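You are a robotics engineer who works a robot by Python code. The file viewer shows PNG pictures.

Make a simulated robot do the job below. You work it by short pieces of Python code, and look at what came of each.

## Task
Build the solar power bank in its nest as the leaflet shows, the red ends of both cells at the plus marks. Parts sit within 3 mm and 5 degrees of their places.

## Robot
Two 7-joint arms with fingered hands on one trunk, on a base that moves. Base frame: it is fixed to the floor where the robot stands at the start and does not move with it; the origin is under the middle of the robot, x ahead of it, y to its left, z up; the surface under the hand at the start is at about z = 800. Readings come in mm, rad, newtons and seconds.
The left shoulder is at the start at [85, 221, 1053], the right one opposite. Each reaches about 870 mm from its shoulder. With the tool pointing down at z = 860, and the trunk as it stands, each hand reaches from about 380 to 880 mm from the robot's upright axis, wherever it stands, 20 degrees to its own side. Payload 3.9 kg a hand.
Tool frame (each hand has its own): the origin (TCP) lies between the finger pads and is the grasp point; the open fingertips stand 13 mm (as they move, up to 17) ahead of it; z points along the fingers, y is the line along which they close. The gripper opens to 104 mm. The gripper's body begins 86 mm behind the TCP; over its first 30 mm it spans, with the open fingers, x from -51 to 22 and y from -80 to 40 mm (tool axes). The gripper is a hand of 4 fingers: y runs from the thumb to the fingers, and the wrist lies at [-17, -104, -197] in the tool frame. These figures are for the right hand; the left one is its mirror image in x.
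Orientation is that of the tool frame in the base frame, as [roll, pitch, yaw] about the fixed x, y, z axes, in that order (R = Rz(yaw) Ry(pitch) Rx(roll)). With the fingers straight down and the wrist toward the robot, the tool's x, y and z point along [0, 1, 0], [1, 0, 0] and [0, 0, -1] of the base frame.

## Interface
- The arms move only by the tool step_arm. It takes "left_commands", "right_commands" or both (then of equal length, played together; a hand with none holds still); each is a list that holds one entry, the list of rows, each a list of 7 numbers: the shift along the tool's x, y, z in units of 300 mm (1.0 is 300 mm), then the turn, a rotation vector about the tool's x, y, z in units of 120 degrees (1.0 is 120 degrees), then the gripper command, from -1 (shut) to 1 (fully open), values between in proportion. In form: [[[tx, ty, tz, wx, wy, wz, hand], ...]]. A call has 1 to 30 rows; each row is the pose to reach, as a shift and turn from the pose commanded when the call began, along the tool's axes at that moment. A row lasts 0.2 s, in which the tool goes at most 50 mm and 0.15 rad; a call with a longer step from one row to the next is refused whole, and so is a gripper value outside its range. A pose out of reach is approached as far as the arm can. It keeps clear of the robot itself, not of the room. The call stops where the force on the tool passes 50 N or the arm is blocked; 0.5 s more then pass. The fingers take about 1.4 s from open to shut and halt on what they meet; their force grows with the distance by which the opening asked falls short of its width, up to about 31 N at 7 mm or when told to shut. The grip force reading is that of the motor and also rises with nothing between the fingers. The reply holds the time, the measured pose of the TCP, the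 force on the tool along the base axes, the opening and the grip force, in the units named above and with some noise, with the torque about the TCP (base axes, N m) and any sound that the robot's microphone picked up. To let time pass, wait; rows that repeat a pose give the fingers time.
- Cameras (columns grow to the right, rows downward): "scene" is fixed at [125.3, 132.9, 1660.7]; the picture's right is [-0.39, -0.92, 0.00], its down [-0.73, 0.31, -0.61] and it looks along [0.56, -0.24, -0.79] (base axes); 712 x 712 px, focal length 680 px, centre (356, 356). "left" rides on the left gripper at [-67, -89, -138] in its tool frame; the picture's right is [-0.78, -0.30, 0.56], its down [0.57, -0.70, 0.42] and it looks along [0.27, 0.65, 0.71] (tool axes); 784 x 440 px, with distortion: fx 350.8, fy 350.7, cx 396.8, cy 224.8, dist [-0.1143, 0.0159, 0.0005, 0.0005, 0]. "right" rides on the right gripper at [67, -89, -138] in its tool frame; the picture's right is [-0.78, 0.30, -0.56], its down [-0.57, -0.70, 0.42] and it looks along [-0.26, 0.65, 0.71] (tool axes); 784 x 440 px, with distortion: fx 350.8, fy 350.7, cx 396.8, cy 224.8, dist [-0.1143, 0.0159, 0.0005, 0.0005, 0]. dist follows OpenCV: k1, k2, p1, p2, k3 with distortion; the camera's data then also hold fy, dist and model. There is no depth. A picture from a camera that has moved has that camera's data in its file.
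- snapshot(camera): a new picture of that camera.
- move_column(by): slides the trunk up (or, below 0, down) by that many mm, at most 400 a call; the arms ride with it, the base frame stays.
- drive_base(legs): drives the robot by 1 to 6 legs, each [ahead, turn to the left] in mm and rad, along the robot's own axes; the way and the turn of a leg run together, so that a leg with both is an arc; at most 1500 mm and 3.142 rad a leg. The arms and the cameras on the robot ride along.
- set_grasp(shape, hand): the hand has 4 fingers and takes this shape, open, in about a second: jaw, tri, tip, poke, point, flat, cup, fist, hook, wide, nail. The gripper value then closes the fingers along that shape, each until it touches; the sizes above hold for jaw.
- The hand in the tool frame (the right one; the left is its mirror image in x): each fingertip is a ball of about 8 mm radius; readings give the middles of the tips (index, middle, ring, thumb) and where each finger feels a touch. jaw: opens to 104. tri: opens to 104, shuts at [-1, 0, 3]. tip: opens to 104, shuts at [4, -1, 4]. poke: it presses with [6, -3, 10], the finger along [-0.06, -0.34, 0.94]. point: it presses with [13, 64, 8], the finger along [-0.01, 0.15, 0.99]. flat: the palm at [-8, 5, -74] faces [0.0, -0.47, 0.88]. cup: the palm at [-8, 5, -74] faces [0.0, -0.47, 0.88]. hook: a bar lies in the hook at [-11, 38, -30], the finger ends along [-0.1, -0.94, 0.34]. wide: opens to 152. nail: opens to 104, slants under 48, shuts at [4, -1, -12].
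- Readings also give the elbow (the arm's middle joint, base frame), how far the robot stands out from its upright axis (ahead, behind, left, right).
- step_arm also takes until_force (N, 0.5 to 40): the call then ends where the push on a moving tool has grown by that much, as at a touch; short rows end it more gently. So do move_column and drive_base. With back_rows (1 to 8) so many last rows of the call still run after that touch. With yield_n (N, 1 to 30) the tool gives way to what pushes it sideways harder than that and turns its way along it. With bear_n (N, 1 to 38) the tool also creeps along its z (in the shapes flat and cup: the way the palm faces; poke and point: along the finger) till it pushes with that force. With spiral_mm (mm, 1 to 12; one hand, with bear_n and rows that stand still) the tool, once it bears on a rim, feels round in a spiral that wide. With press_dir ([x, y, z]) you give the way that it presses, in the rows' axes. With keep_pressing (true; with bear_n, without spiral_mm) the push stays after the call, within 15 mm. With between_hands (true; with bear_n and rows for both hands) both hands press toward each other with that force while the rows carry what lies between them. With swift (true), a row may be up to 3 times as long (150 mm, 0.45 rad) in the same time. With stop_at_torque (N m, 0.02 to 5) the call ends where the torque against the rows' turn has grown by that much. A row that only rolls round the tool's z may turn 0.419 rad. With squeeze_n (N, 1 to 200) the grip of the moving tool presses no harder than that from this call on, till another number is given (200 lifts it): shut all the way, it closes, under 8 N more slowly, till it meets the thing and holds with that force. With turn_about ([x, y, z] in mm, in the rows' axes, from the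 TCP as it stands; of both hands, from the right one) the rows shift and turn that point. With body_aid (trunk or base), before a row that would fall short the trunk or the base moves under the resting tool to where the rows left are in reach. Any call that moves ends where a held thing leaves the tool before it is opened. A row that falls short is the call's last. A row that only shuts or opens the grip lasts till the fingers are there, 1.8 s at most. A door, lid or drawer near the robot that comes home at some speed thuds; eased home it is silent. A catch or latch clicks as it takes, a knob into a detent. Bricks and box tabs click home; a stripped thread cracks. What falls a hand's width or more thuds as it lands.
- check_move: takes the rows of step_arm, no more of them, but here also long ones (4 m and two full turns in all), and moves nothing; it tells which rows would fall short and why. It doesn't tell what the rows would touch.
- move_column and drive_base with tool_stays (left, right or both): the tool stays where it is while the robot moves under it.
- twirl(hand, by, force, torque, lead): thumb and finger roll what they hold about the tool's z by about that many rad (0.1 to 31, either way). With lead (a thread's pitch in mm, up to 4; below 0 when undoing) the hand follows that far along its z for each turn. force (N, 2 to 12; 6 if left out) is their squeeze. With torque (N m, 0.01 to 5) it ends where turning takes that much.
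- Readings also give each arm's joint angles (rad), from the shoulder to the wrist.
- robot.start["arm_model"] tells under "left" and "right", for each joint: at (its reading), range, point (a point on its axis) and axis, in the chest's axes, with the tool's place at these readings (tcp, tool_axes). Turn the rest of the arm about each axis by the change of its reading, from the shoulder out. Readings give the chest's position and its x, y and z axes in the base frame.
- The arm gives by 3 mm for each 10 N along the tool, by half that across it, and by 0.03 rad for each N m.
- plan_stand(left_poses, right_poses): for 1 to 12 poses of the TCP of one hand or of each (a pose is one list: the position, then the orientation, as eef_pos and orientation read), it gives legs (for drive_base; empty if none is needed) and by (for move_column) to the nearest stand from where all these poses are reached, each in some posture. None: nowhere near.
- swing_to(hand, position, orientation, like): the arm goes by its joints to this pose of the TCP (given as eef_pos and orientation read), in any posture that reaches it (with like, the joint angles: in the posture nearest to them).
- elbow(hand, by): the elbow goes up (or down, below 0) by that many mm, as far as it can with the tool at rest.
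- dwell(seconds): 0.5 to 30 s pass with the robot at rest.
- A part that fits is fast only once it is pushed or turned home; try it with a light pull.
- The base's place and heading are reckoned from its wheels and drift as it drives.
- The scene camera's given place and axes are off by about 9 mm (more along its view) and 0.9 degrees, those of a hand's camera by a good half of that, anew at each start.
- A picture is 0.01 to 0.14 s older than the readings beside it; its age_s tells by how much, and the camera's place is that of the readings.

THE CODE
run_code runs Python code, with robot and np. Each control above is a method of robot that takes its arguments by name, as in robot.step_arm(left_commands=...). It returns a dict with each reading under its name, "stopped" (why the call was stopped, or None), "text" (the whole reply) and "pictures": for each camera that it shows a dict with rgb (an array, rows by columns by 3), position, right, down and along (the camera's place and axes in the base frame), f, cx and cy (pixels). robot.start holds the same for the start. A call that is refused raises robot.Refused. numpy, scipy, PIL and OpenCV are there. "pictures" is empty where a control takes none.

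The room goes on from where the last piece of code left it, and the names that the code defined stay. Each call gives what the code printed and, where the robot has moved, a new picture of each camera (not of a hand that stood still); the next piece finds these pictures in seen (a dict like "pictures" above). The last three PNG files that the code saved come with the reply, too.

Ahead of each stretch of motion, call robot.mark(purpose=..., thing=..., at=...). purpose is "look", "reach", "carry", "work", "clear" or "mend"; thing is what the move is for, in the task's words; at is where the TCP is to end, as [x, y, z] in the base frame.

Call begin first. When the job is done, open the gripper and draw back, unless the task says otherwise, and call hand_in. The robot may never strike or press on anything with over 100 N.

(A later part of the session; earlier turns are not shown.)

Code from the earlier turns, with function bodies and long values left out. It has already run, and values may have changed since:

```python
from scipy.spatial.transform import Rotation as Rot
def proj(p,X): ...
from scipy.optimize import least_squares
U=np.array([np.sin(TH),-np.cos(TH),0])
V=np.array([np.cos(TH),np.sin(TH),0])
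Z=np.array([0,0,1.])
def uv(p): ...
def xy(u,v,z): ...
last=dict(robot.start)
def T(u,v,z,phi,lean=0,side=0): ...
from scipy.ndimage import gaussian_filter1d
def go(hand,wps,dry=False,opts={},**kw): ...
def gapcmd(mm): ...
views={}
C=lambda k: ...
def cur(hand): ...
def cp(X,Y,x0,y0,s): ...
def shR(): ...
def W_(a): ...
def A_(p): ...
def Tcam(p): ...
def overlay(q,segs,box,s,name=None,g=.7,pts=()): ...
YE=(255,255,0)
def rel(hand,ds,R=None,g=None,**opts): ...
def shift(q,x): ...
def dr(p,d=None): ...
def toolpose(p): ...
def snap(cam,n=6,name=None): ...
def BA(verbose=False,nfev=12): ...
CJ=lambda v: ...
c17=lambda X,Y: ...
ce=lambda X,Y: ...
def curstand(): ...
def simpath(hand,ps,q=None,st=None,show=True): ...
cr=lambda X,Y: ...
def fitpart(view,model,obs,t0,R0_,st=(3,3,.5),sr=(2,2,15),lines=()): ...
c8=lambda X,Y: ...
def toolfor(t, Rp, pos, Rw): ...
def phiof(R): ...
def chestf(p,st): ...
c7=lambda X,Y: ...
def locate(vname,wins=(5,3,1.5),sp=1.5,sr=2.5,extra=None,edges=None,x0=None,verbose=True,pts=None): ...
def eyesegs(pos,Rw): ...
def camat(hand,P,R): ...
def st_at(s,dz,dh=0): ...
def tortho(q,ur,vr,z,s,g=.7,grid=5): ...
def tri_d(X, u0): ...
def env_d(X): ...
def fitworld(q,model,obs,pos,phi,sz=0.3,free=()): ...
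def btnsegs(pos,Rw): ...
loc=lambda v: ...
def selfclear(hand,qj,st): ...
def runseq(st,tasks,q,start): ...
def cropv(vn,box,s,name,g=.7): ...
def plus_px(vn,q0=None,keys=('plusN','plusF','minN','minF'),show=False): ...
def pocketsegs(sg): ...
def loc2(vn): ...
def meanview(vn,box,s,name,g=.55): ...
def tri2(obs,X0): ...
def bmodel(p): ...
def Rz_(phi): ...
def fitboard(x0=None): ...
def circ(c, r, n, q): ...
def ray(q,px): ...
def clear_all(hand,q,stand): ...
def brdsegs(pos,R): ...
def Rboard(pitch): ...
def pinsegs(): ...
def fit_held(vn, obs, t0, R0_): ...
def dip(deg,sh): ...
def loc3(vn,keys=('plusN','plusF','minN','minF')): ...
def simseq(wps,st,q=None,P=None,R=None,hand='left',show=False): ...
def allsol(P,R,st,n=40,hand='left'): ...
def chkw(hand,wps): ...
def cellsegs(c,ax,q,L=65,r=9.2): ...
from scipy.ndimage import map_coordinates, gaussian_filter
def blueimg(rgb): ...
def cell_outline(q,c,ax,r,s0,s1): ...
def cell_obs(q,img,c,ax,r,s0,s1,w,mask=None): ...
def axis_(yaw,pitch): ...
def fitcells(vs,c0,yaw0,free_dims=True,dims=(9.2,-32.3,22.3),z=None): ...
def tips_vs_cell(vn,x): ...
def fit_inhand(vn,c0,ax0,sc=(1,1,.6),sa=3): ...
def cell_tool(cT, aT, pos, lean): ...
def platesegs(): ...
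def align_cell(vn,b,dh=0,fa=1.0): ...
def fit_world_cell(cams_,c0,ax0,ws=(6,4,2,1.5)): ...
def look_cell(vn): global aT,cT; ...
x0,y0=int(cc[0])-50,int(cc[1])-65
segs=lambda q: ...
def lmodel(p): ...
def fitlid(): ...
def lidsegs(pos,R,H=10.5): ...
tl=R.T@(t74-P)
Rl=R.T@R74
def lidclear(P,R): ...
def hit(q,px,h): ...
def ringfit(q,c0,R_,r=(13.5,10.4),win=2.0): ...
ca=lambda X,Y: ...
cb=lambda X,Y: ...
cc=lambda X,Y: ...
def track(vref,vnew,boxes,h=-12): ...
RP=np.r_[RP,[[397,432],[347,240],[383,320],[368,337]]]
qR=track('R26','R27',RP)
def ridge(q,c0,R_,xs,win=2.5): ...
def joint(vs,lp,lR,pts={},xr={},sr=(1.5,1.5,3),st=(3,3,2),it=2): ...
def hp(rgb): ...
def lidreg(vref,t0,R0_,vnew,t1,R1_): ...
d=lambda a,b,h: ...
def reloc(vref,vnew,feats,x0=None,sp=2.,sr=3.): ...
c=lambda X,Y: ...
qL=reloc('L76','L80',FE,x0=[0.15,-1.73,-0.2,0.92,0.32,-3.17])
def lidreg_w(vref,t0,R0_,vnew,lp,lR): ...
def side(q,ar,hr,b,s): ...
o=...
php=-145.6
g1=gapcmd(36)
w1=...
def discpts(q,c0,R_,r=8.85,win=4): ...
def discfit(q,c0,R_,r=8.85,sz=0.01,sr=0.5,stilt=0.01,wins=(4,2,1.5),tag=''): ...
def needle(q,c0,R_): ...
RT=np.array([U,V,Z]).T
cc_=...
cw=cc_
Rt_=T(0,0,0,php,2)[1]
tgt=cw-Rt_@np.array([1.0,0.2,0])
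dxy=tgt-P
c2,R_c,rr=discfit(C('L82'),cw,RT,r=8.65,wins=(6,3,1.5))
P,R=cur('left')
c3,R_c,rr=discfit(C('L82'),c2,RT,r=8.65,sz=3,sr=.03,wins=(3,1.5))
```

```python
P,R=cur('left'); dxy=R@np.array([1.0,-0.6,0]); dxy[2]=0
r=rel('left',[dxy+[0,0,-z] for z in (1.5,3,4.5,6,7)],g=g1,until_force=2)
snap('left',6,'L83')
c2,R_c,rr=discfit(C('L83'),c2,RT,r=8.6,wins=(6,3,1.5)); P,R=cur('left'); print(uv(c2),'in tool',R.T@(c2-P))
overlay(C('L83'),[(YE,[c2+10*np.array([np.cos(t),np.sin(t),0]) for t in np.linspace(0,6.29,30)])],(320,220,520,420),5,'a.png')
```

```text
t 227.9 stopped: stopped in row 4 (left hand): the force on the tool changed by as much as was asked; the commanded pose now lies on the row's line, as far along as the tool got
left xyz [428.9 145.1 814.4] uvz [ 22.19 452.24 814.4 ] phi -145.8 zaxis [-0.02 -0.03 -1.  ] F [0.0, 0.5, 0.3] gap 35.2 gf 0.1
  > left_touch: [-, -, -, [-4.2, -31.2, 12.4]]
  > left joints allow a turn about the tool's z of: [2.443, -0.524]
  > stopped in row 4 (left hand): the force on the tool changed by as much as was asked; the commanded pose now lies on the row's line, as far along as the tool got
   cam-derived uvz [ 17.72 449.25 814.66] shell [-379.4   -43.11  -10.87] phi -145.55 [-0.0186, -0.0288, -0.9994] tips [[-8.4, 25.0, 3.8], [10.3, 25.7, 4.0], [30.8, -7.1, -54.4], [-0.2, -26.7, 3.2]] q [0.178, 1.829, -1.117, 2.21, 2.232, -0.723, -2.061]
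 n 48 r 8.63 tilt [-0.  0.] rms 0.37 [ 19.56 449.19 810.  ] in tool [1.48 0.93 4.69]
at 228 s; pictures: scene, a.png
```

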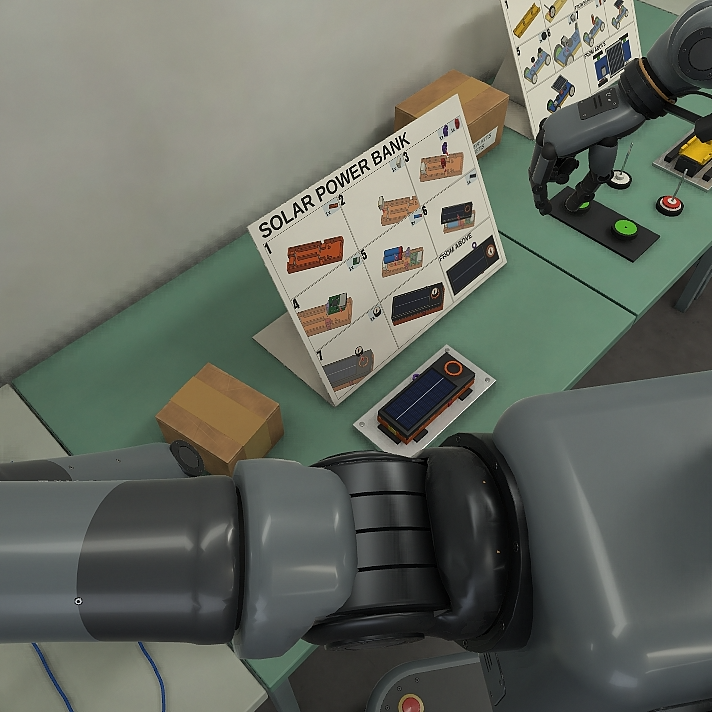

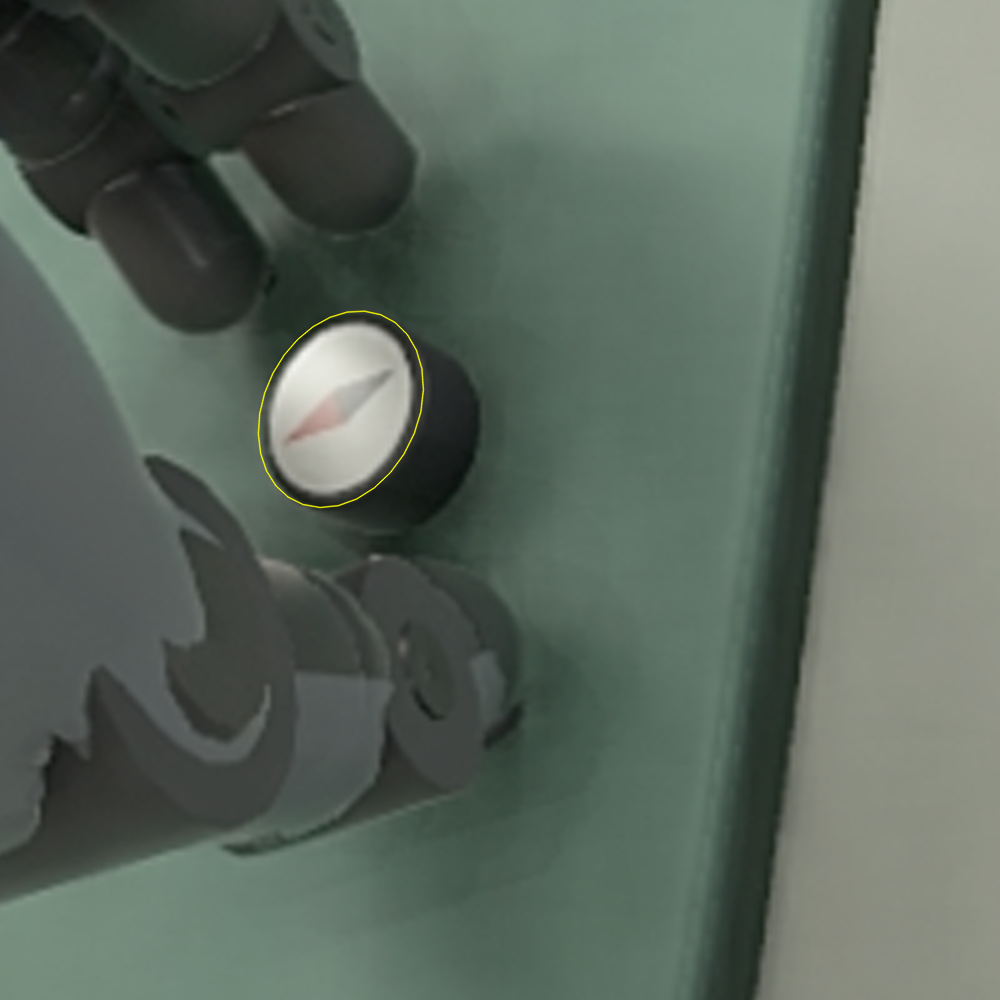

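```python
r=rel('left',[[0,0,0]]*3,g=[g1,-1,-1],squeeze_n=7,bear_n=2.5)
snap('left',6,'L84')
P,R=cur('left')
c2,R_c,rr=discfit(C('L84'),c2,RT,r=8.6,wins=(6,3,1.5),stilt=3); print(uv(c2),'in tool',R.T@(c2-P))
e=needle(C('L84'),c2,R_c); print('needle %.1f'%np.degrees(np.arctan2(-e@U,e@V)))
overlay(C('L84'),[(YE,[c2+10*R_c@np.array([np.cos(t),np.sin(t),0]) for t in np.linspace(0,6.29,30)])],(330,240,450,360),8,'a.png')
```

```text
t 230.2 stopped: None
left xyz [428.5 144.6 814.1] uvz [ 22.51 451.68 814.1 ] phi -145.8 zaxis [-0.02 -0.03 -1.  ] F [0.1, -0.3, 2.1] gap 10.2 gf 7.3
  > left_mean force: [0.05, 0.17, 1.33]
  > left_touch: [[-4.3, 7.4, 4.4], [7.0, 7.0, 4.3], -, [1.0, -11.3, 4.1]]
  > right_mean force: [0.02, -0.21, -0.15]
  > left joints allow a turn about the tool's z of: [2.443, -0.524]
   cam-derived uvz [ 18.04 448.69 814.34] shell [-379.09  -43.67  -11.19] phi -145.55 [-0.0194, -0.0295, -0.9994] tips [[-7.5, 11.9, 4.4], [10.5, 10.5, 4.8], [30.2, -7.1, -60.6], [0.4, -16.0, 2.9]] q [0.178, 1.827, -1.117, 2.208, 2.232, -0.723, -2.061]
 n 27 r 8.61 tilt [0.81 0.99] rms 1.03 [ 20.04 449.3  810.  ] in tool [1.99 0.49 4.36]
needle 0.0
at 230 s; pictures: scene, left, a.png
```

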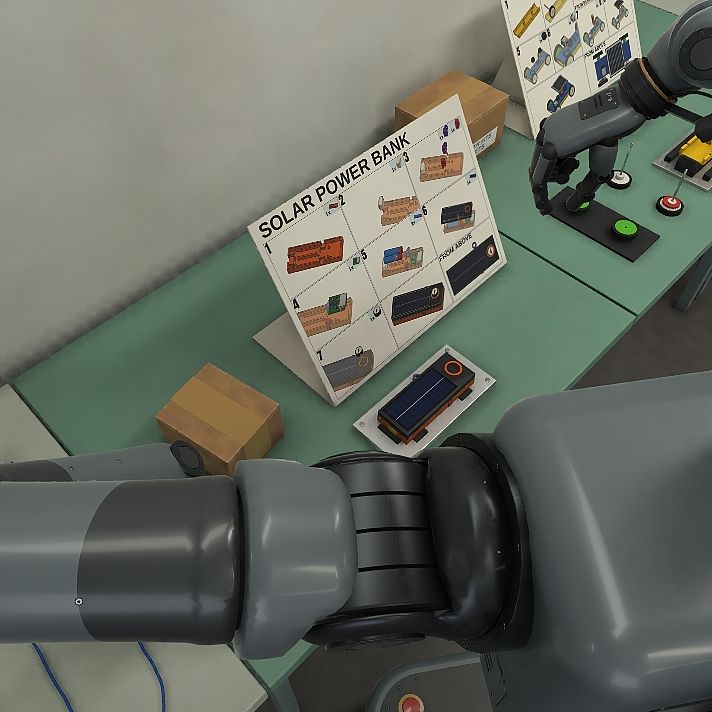

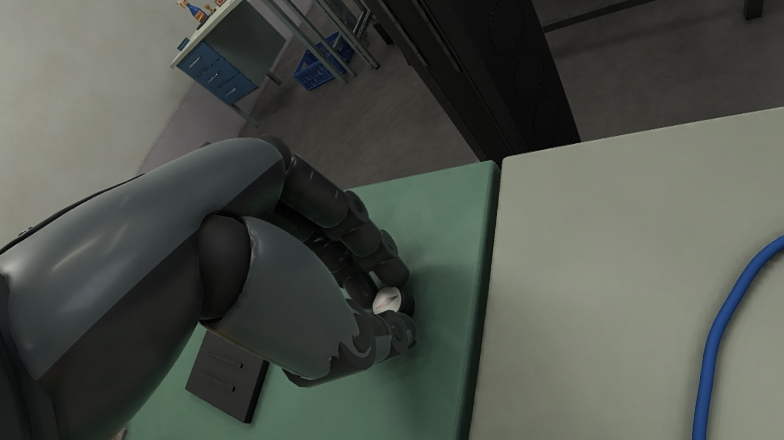

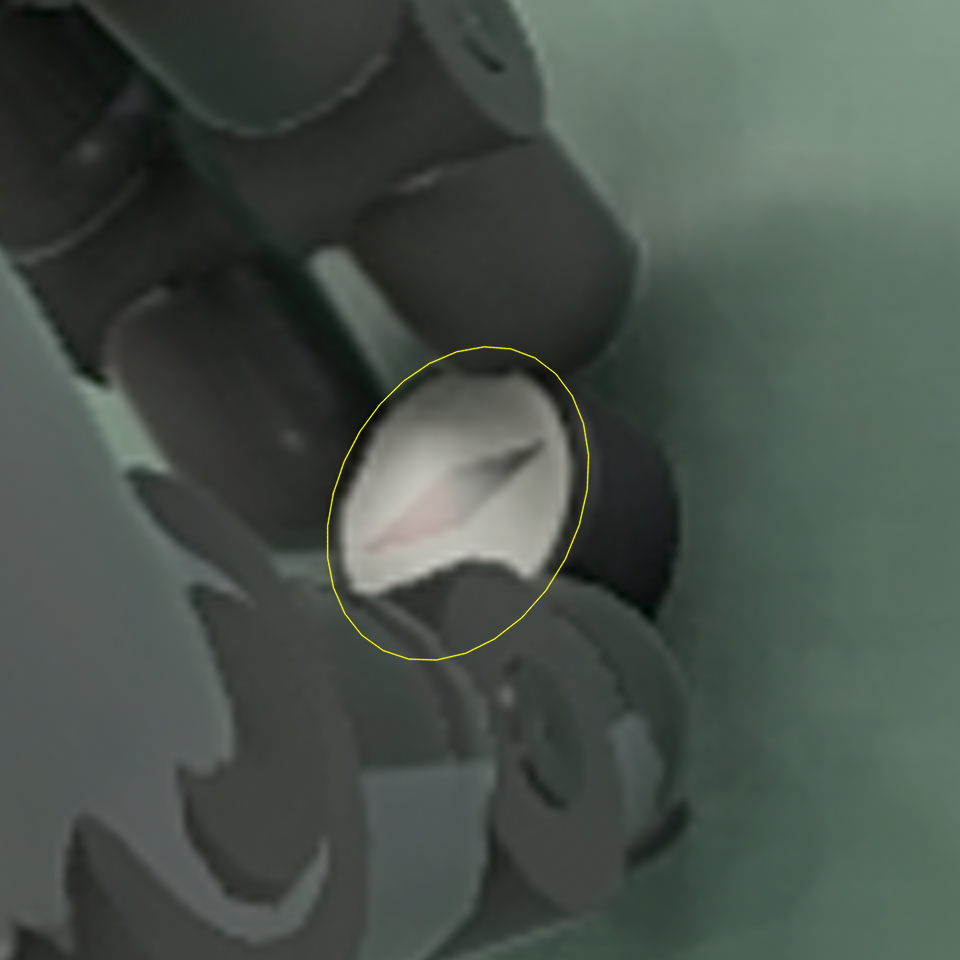

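```python
def hitz(q,px,c0,n):
    dd=np.array(ray(q,px)).ravel()[-3:]; o=q['position']; return o+dd*((c0-o)@n)/(dd@n)
P,R=cur('left'); nT=R.T@Z   # table normal in tool frame
qT=Tcam(views['L84']); ct=np.array([1.3,-0.5,2.9])
pr_,pb_=hitz(qT,cp(362,552,330,240,8),ct,nT),hitz(qT,cp(543,442,330,240,8),ct,nT); e=R@(pr_-pb_); print((pr_+pb_)/2,np.linalg.norm(pr_-pb_),'needle %.1f'%np.degrees(np.arctan2(-e@U,e@V)))
robot.mark(purpose='carry',thing='compass',at=[round(float(x)) for x in W_([57,0,26])])
r=rel('left',[[0,0,4],[0,0,12],[0,0,20]],g=-1)
snap('left',6,'L85')
overlay(C('L85'),[],(330,240,450,360),8,'a.png')
```

```text
[ 1.35 -0.23  2.91] 14.132284658724359 needle -57.7
t 231.3 stopped: None
left xyz [426.8 144.5 831.6] uvz [ 21.98 450.06 831.6 ] phi -145.8 zaxis [-0.02 -0.03 -1.  ] F [-0.2, 0.4, -0.5] gap 10.3 gf 7.4
  > left_touch: [[-5.8, 7.6, 3.9], [6.1, 5.6, 3.5], -, [1.3, -10.5, 2.5]]
  > left joints allow a turn about the tool's z of: [2.094, -0.698]
   cam-derived uvz [ 18.21 447.62 832.14] shell [-378.92  -44.74    6.62] phi -145.68 [-0.0193, -0.0313, -0.9993] tips [[-7.5, 11.9, 4.4], [10.5, 10.5, 4.8], [30.3, -4.5, -64.3], [0.4, -16.0, 2.9]] q [0.185, 1.888, -1.101, 2.253, 2.278, -0.73, -2.075]
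at 231 s; pictures: scene, left, a.png
```

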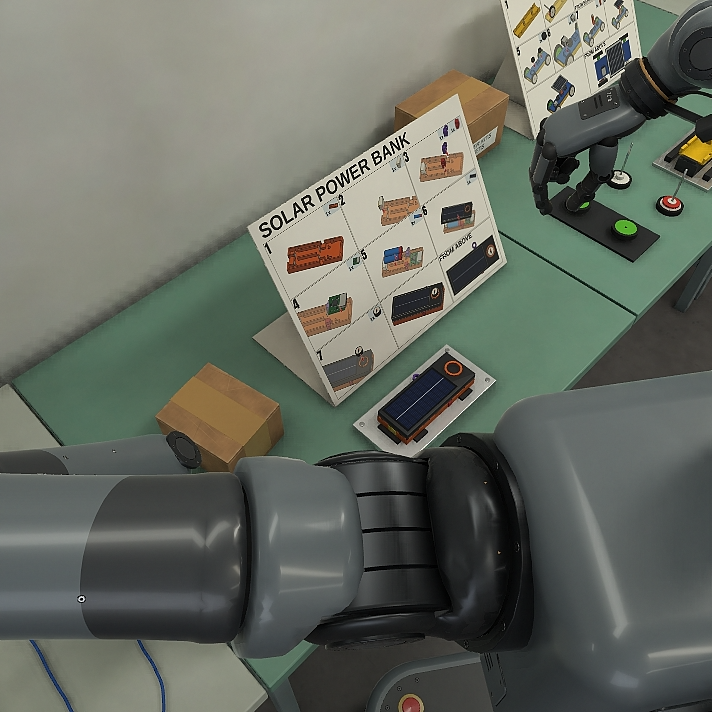

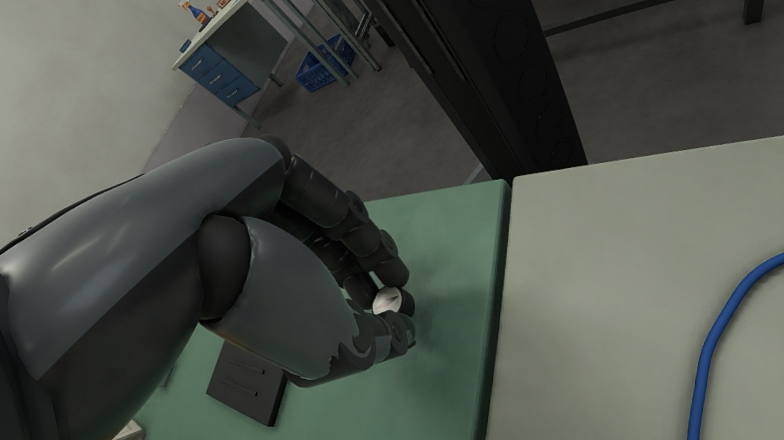

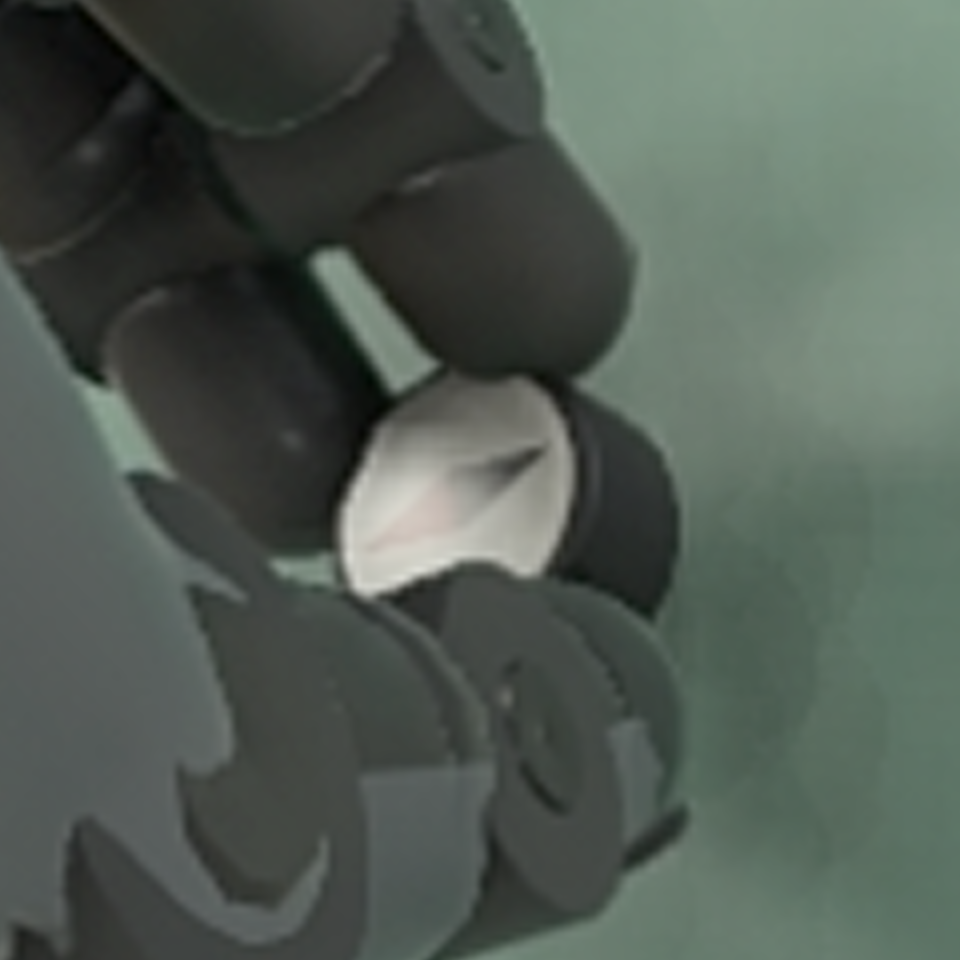

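```python
qT=Tcam(views['L85'])
pr_,pb_=hitz(qT,cp(360,553,330,240,8),ct,nT),hitz(qT,cp(546,447,330,240,8),ct,nT); eT=(pr_-pb_)/np.linalg.norm(pr_-pb_); print((pr_+pb_)/2,eT)
ct=(pr_+pb_)/2
Rc_T=np.array([np.cross(eT,nT),eT,nT]).T   # compass axes in the tool frame (y = red needle, z = up)
Pg,Rg=toolfor(ct,Rc_T,W_([57,0,34]),shR()); print(uv(Pg),phiof(Rg),Rg[:,2])
pf=phiof(Rg)
w2=[T(30,451,846,php,2),T(85,465,862,php+3,2),T(200,482,870,php+12,2),T(370,492,878,pf-10,2),(Pg+[0,0,10]-12*U,Rg),(Pg,Rg)]
simseq(w2,curstand())
r=go('left',w2,smooth=0.5)
snap('left',6,'L86'); snap('right',8,'R33')
overlay(C('L86'),lidsegs(W_([0.2,0,12]),shR()),(300,220,520,440),4.5,'a.png')
overlay(C('R33'),[],(220,220,320,310),11,'b.png',g=0.6)
```

```text
[ 1.39 -0.43  2.9 ] [1.   0.07 0.  ]
[454.46 491.95 862.44] -85.99283259078514 [ 0.02 -0.03 -1.  ]
  n 14 clear (54, 'box', 'thumb') err 0.1 self 108 jmargin 0.19 3 q [ 0.53  0.79 -1.09  2.    0.56 -0.86  0.41]
t 234.7 stopped: None
left xyz [ 625.9 -247.9  862.3] uvz [460.04 491.49 862.3 ] phi -86.2 zaxis [ 0.01 -0.03 -1.  ] F [0.7, -0.4, -1.0] gap 9.4 gf 6.3
  > left_touch: [[-5.4, 7.1, 3.8], [7.2, 7.7, 3.6], -, [-0.2, -9.5, 4.0]]
  > left joints allow a turn about the tool's z of: [2.269, -1.92]
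   cam-derived uvz [454.81 491.23 862.89] shell [57.78 -2.09 37.37] phi -85.96 [0.0144, -0.0332, -0.9993] tips [[-7.5, 11.9, 4.4], [10.5, 10.5, 4.8], [30.1, -3.9, -64.5], [-0.8, -15.2, 3.3]] q [0.51, 0.775, -1.066, 1.997, 0.56, -0.867, 0.398]
at 235 s; pictures: scene, left, a.png, b.png
```

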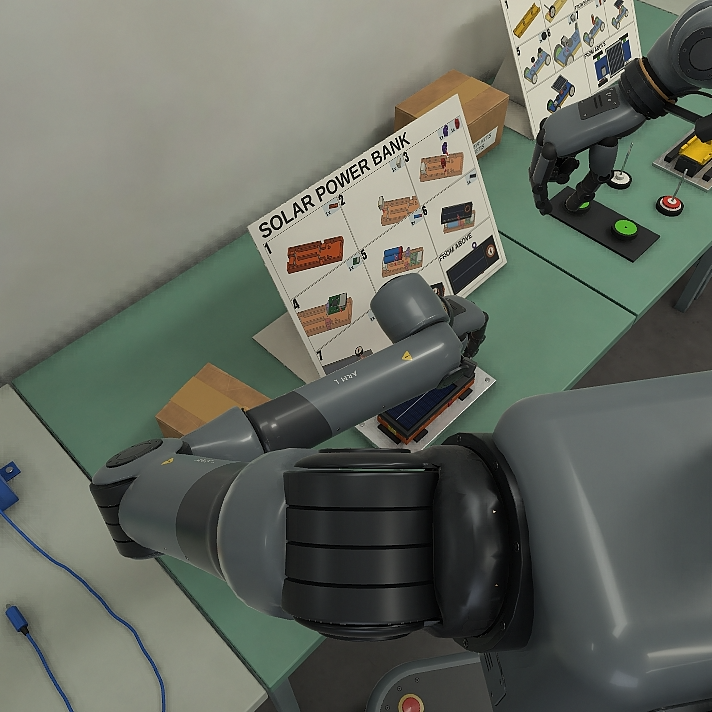

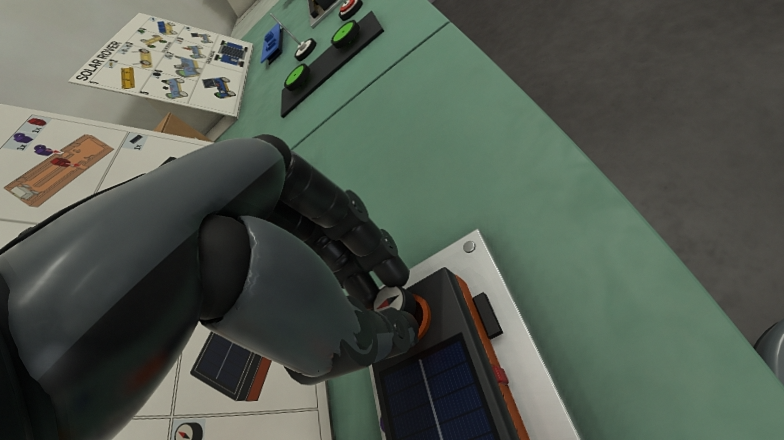

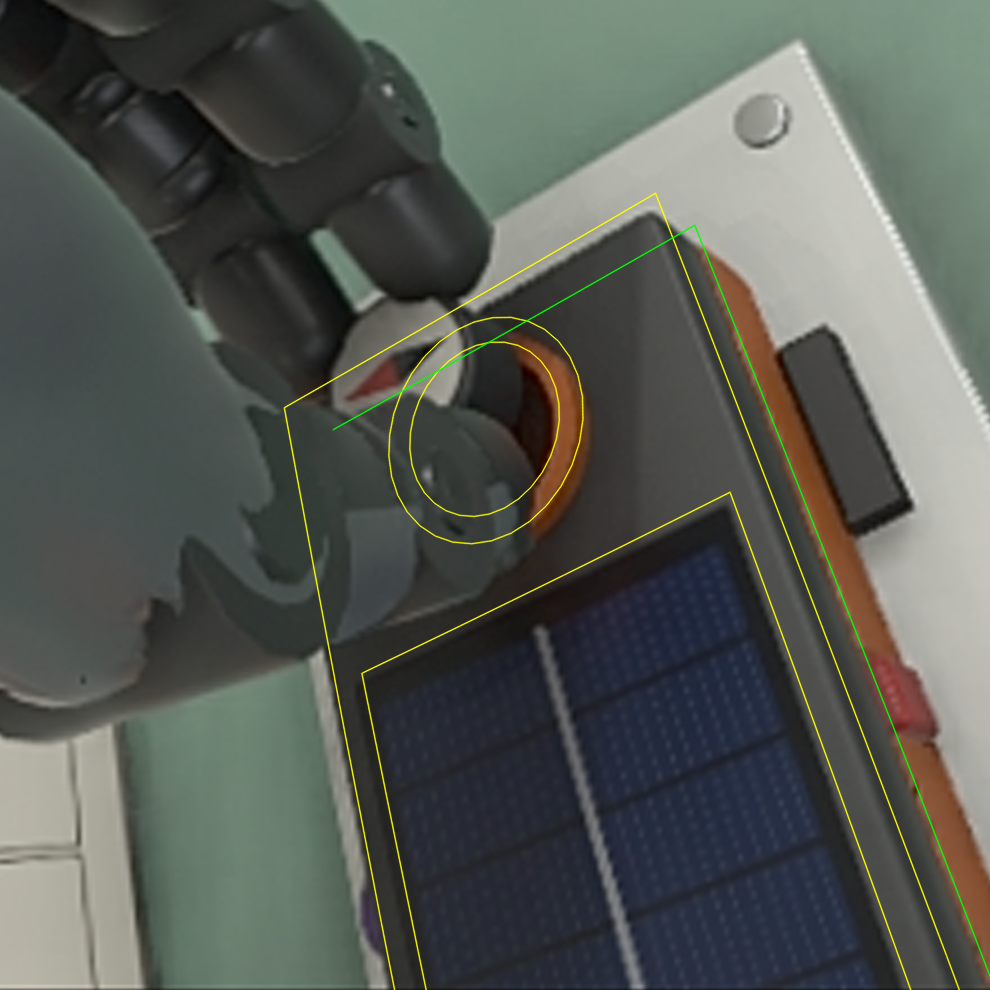

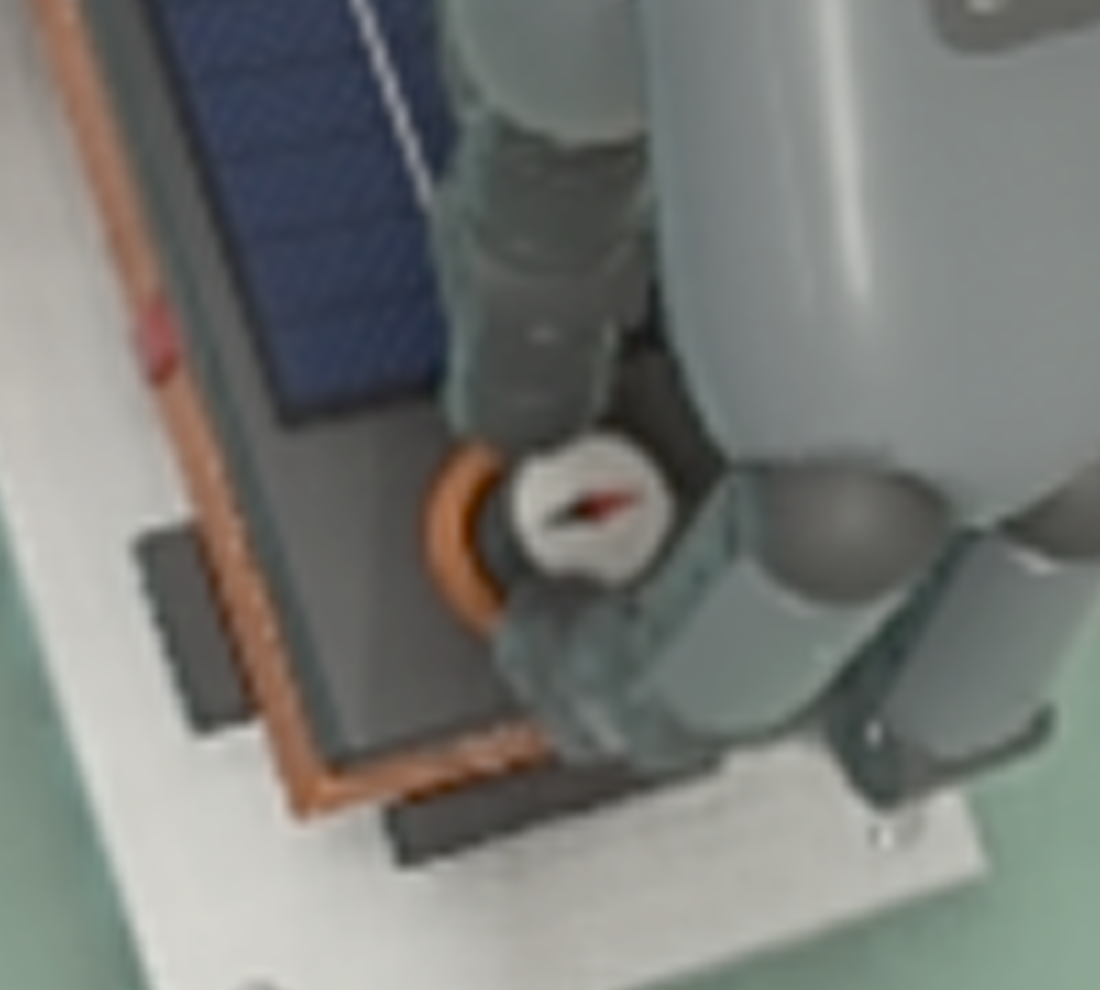

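```python
LPOS,LROT=o   # lid pose from L80
def camfit(vn,xs,ring=True,win=3,sp=3,sr=2.5,x0=None):
    q0=C(vn); x=np.zeros(6) if x0 is None else np.array(x0,float)
    for w in (win,2,1.5):
        q=shift(q0,x); E=(ringfit(q,LPOS,LROT,win=w) if ring else [])+ridge(q,LPOS,LROT,xs,win=w)
        Pm=np.array([e[0] for e in E]); N=np.array([e[1] for e in E]); D=np.array([e[2] for e in E])
        f=lambda x:np.r_[((proj(shift(q0,x),LPOS+Pm@LROT.T)-D)*N).sum(1)/.5,x/np.r_[[sp]*3,[sr]*3]]
        s=least_squares(f,x,loss='soft_l1'); x=s.x
    print(vn,len(E),x,np.sqrt(np.mean(s.fun**2)).round(2)); views[vn]['loc']=shift(q0,x); return x
xR=camfit('R32',np.arange(-64,33,2.))
RP=proj(views['R32']['loc'],W_(np.array([[96,-40,-12.9],[104.4,-50.6,-13.9],[62.3,-37.9,-9.5],[39.7,-38.1,-9.5],[37.4,-24.9,12.3],[75,-29,6],[17,-30,-3],[83.7,-21.2,-9.5]])))
qR=track('R32','R33',RP,h=-5)
FL=[(a,b,12.3,5) for a in (32,20,8) for b in (-20,-10,0,10,19)]+[(96,-40.1,-12.9,5.5),(104.4,-50.6,-13.9,4),(62.3,-37.9,-9.5,3)]
FL=[f for f in FL if not(f[0]<25 and f[1]>-5)]
x0=np.r_[shR()@[2.3,0,0],0,0,0]
qL=reloc('L80','L86',FL,x0=x0)
overlay(qL,lidsegs(LPOS,LROT),(340,240,480,400),7,'a.png')
overlay(qR,lidsegs(LPOS,LROT),(230,230,310,300),14,'b.png',g=0.6)
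```

```text
Traceback (most recent call last):
  File "code210", line 1, in <module>
    LPOS,LROT=o   # lid pose from L80
    ^^^^^^^^^
ValueError: too many values to unpack (expected 2)
at 235 s; pictures: none, as the robot has not moved
```

```python
LPOS,LROT=lidreg_w('L74',tl,Rl,'L80',W_([0.2,0,12]),shR())
def camfit(vn,xs,ring=True,win=3,sp=3,sr=2.5,x0=None):
    q0=C(vn); x=np.zeros(6) if x0 is None else np.array(x0,float)
    for w in (win,2,1.5):
        q=shift(q0,x); E=(ringfit(q,LPOS,LROT,win=w) if ring else [])+ridge(q,LPOS,LROT,xs,win=w)
        Pm=np.array([e[0] for e in E]); N=np.array([e[1] for e in E]); D=np.array([e[2] for e in E])
        f=lambda x:np.r_[((proj(shift(q0,x),LPOS+Pm@LROT.T)-D)*N).sum(1)/.5,x/np.r_[[sp]*3,[sr]*3]]
        s=least_squares(f,x,loss='soft_l1'); x=s.x
    print(vn,len(E),x,np.sqrt(np.mean(s.fun**2)).round(2)); views[vn]['loc']=shift(q0,x); return x
xR=camfit('R32',np.arange(-64,33,2.))
RP=proj(views['R32']['loc'],W_(np.array([[96,-40,-12.9],[104.4,-50.6,-13.9],[62.3,-37.9,-9.5],[39.7,-38.1,-9.5],[37.4,-24.9,12.3],[75,-29,6],[17,-30,-3],[83.7,-21.2,-9.5]])))
qR=track('R32','R33',RP,h=-5)
FL=[(a,b,12.3,5) for a in (32,20,8) for b in (-20,-10,0,10,19)]+[(96,-40.1,-12.9,5.5),(104.4,-50.6,-13.9,4),(62.3,-37.9,-9.5,3)]
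FL=[f for f in FL if not(f[0]<25 and f[1]>-5)]
x0=np.r_[shR()@[2.3,0,0],0,0,0]
qL=reloc('L80','L86',FL,x0=x0)
overlay(qL,lidsegs(LPOS,LROT),(340,240,480,400),7,'a.png')
overlay(qR,lidsegs(LPOS,LROT),(230,230,310,300),14,'b.png',g=0.6)
```

```text
L80 [ 0.27 -0.11 11.99] [ 0.12 -0.04  0.01] ring [57.07 -0.11 15.03]
R32 121 [-0.68 -4.1   8.22 -0.1  -0.13 -0.55] 0.4
flow [[-0.05, -0.01], [-0.01, -0.04], [-0.06, 0.08], [-0.27, -0.11], [0.0, 0.73], [0.06, -0.03], [-0.48, 0.03], [0.06, 0.42]] dx [-0.01 -0.02 -0.01  0.31  0.02 -0.61]
L86 dx [  1.51   0.45   2.64 -11.18  17.43   0.85] rms 0.06 ref 0.134 tool [58.36 -3.06 38.87] read [57.78 -2.09 37.37]
at 235 s; pictures: a.png, b.png
```

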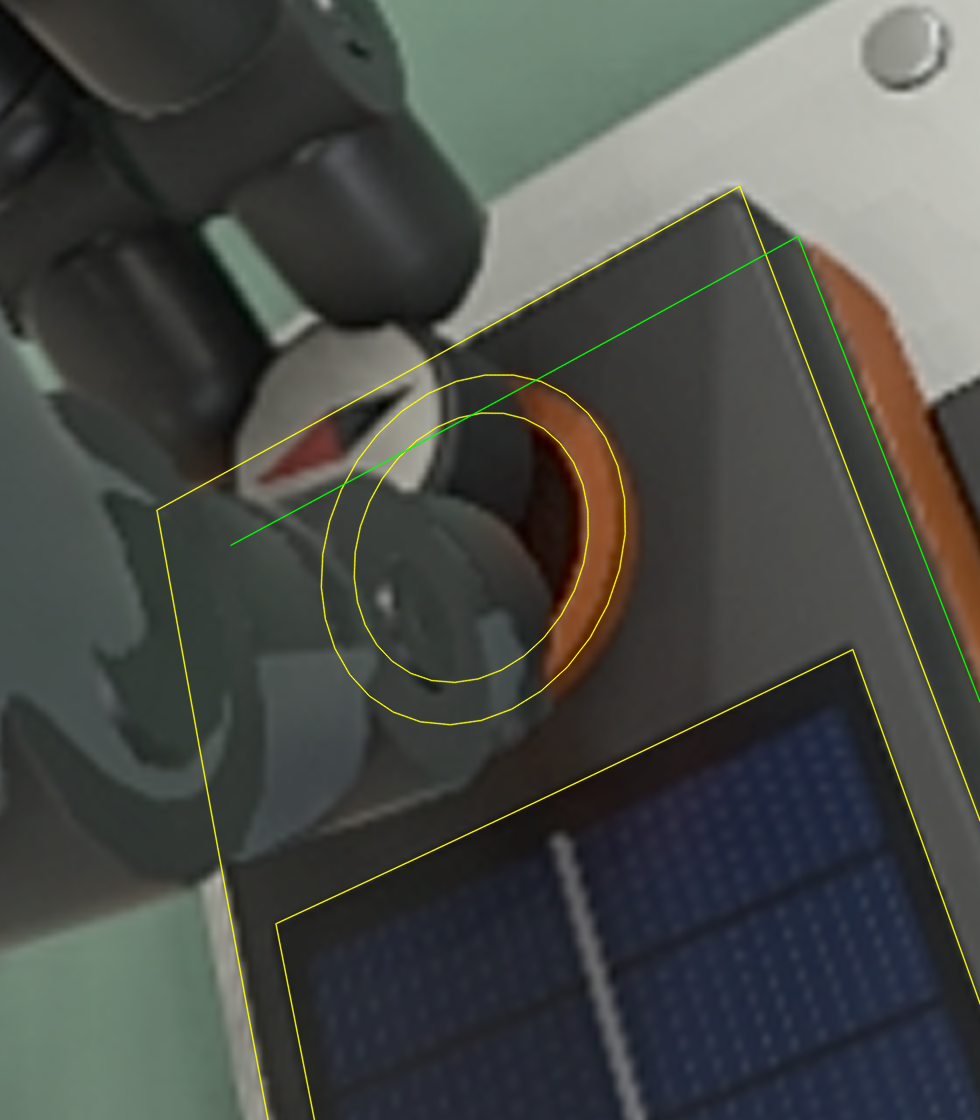

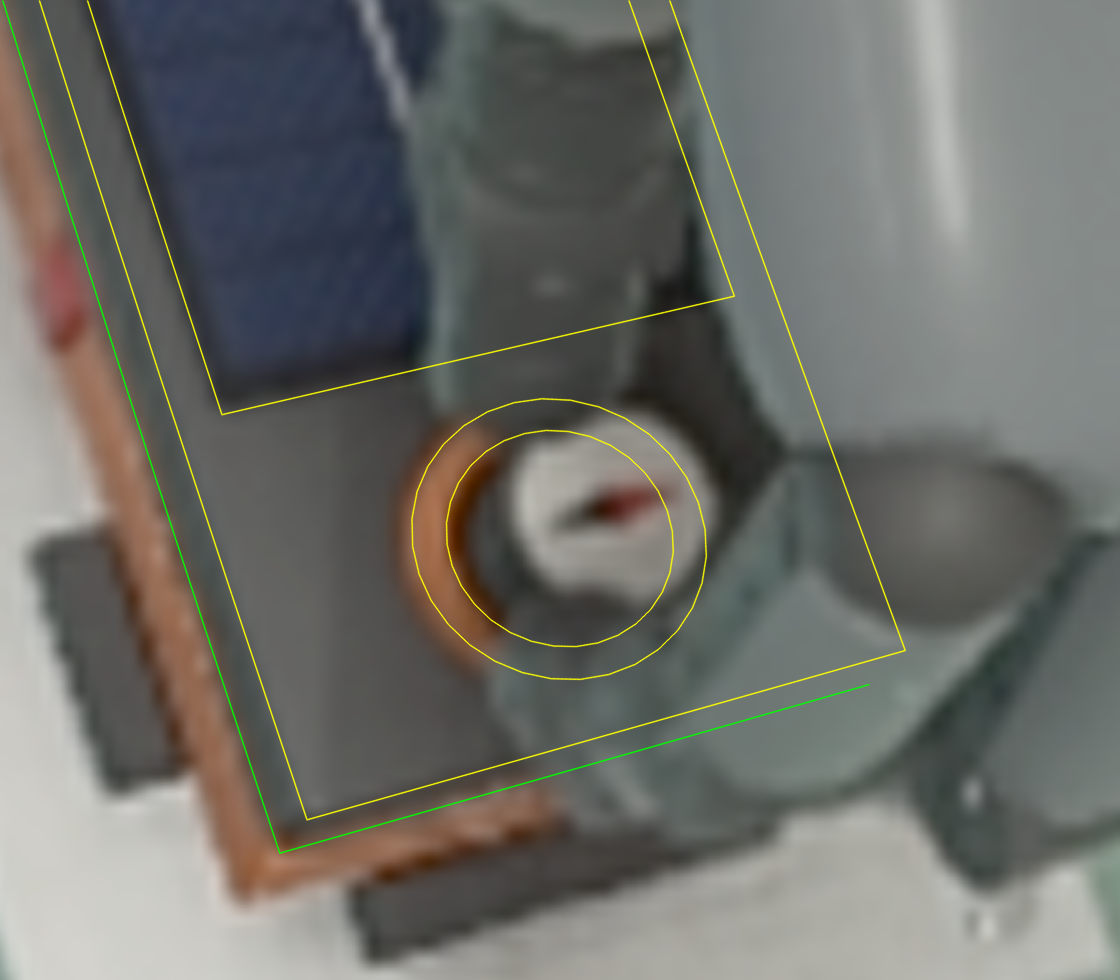

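```python
pL=cp(336,435,340,240,7); pR=cp(614,505,230,230,14)
X,res=tri2([(qL,pL),(qR,pR)],W_([57,0,35])); print(A_(X),res)
Pt,Rt=views['L86']['tooltrue']; print('in tool',Rt.T@(X-Pt),'pred',A_(Pt+Rt@ct))
a_,b_=hitz(qL,cp(257,485,340,240,7),X,Z),hitz(qL,cp(415,384,340,240,7),X,Z); e=shR().T@(a_-b_); print(A_((a_+b_)/2),np.linalg.norm(e),np.degrees(np.arctan2(-e[0],e[1])))
e=shR().T@needle(qR,X,shR()); print('needle R',np.degrees(np.arctan2(-e[0],e[1])))
# stiffer alternative for the left camera
qL2=reloc('L80','L86',FL,x0=x0,sp=3,sr=0.3); X2,res=tri2([(qL2,pL),(qR,pR)],W_([57,0,35])); print(A_(X2),res)
Pt,Rt=views['L86']['tooltrue']; print('in tool',Rt.T@(X2-Pt),'pred',A_(Pt+Rt@ct))
overlay(qL2,lidsegs(LPOS,LROT),(340,220,540,440),5,'a.png')
```

```text
[59.88 -0.9  32.61] [ 0.1  -0.04  0.24 -0.13]
in tool [2.18 1.43 6.27] pred [57.95 -1.75 35.92]
[59.92 -0.77 32.61] 14.33090330763365 4.122522714861348
needle R 4.730083349748897
L86 dx [-1.52 -1.11  2.26 -0.89  0.17  0.03] rms 0.065 ref 0.134 tool [58.34 -3.97 39.66] read [57.78 -2.09 37.37]
[60.09 -1.42 33.08] [ 0. -0.  0. -0.]
in tool [2.43 1.68 6.65] pred [57.92 -2.61 36.74]
at 235 s; pictures: a.png
```

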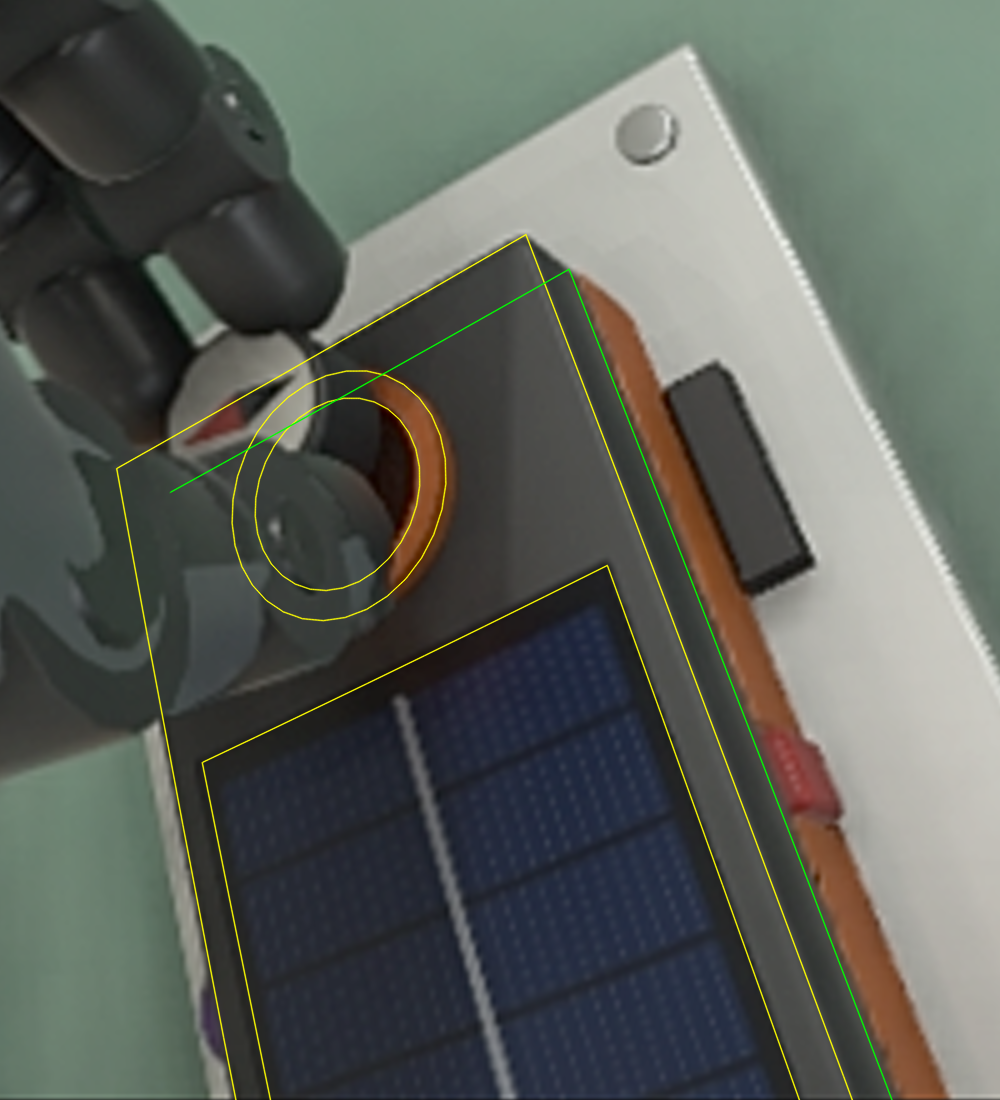

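```python
P,R=cur('left'); Rn=Rot.from_euler('z',-4.3,degrees=True).as_matrix()@R
r=rel('left',[d(-2,0.9,-2.5),d(-2.8,1.3,-5.3)],R=Rn,g=-1,until_force=2)
snap('left',6,'L87'); snap('right',8,'R34')
qR=track('R32','R34',RP,h=-5)
qL=reloc('L80','L87',FL,x0=[-1.52,-1.11,2.26,-0.89,0.17,0.03],sp=3,sr=1)
overlay(qL,lidsegs(LPOS,LROT)[2:4],(360,265,450,355),11,'a.png')
overlay(qR,lidsegs(LPOS,LROT)[2:4],(245,245,295,290),22,'b.png',g=0.6)
overlay(views['R32']['loc'],lidsegs(LPOS,LROT),(235,235,305,300),15,'c.png',g=0.6)
```

```text
t 235.6 stopped: None
left xyz [ 625.8 -244.9  857. ] uvz [457.22 492.5  857.  ] phi -90.4 zaxis [ 0.01 -0.03 -1.  ] F [0.1, 0.6, -0.1] gap 9.5 gf 7.0
  > left_touch: [[-4.4, 7.5, 3.9], [6.5, 6.5, 4.0], -, [0.8, -10.3, 2.6]]
  > left joints allow a turn about the tool's z of: [2.269, -2.094]
   cam-derived uvz [452.6  492.26 857.48] shell [55.57 -1.04 31.95] phi -90.35 [0.0113, -0.0316, -0.9994] tips [[-7.5, 11.9, 4.4], [10.5, 10.5, 4.8], [30.1, -3.9, -64.5], [0.5, -15.9, 3.6]] q [0.538, 0.799, -1.086, 1.983, 0.644, -0.824, 0.304]
flow [[-0.02, -0.12], [0.07, -0.13], [-0.05, -0.04], [-0.14, -0.24], [0.09, 0.49], [0.14, -0.07], [-0.33, -0.08], [0.2, 0.34]] dx [-0.02 -0.06 -0.15  0.19  0.04 -0.44]
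L87 dx [ -1.09   1.08   1.41 -10.71   2.01  -2.88] rms 0.078 ref 0.134 tool [55.54 -2.67 33.82] read [55.57 -1.04 31.95]
at 236 s; pictures: scene, left, a.png, b.png, c.png
```

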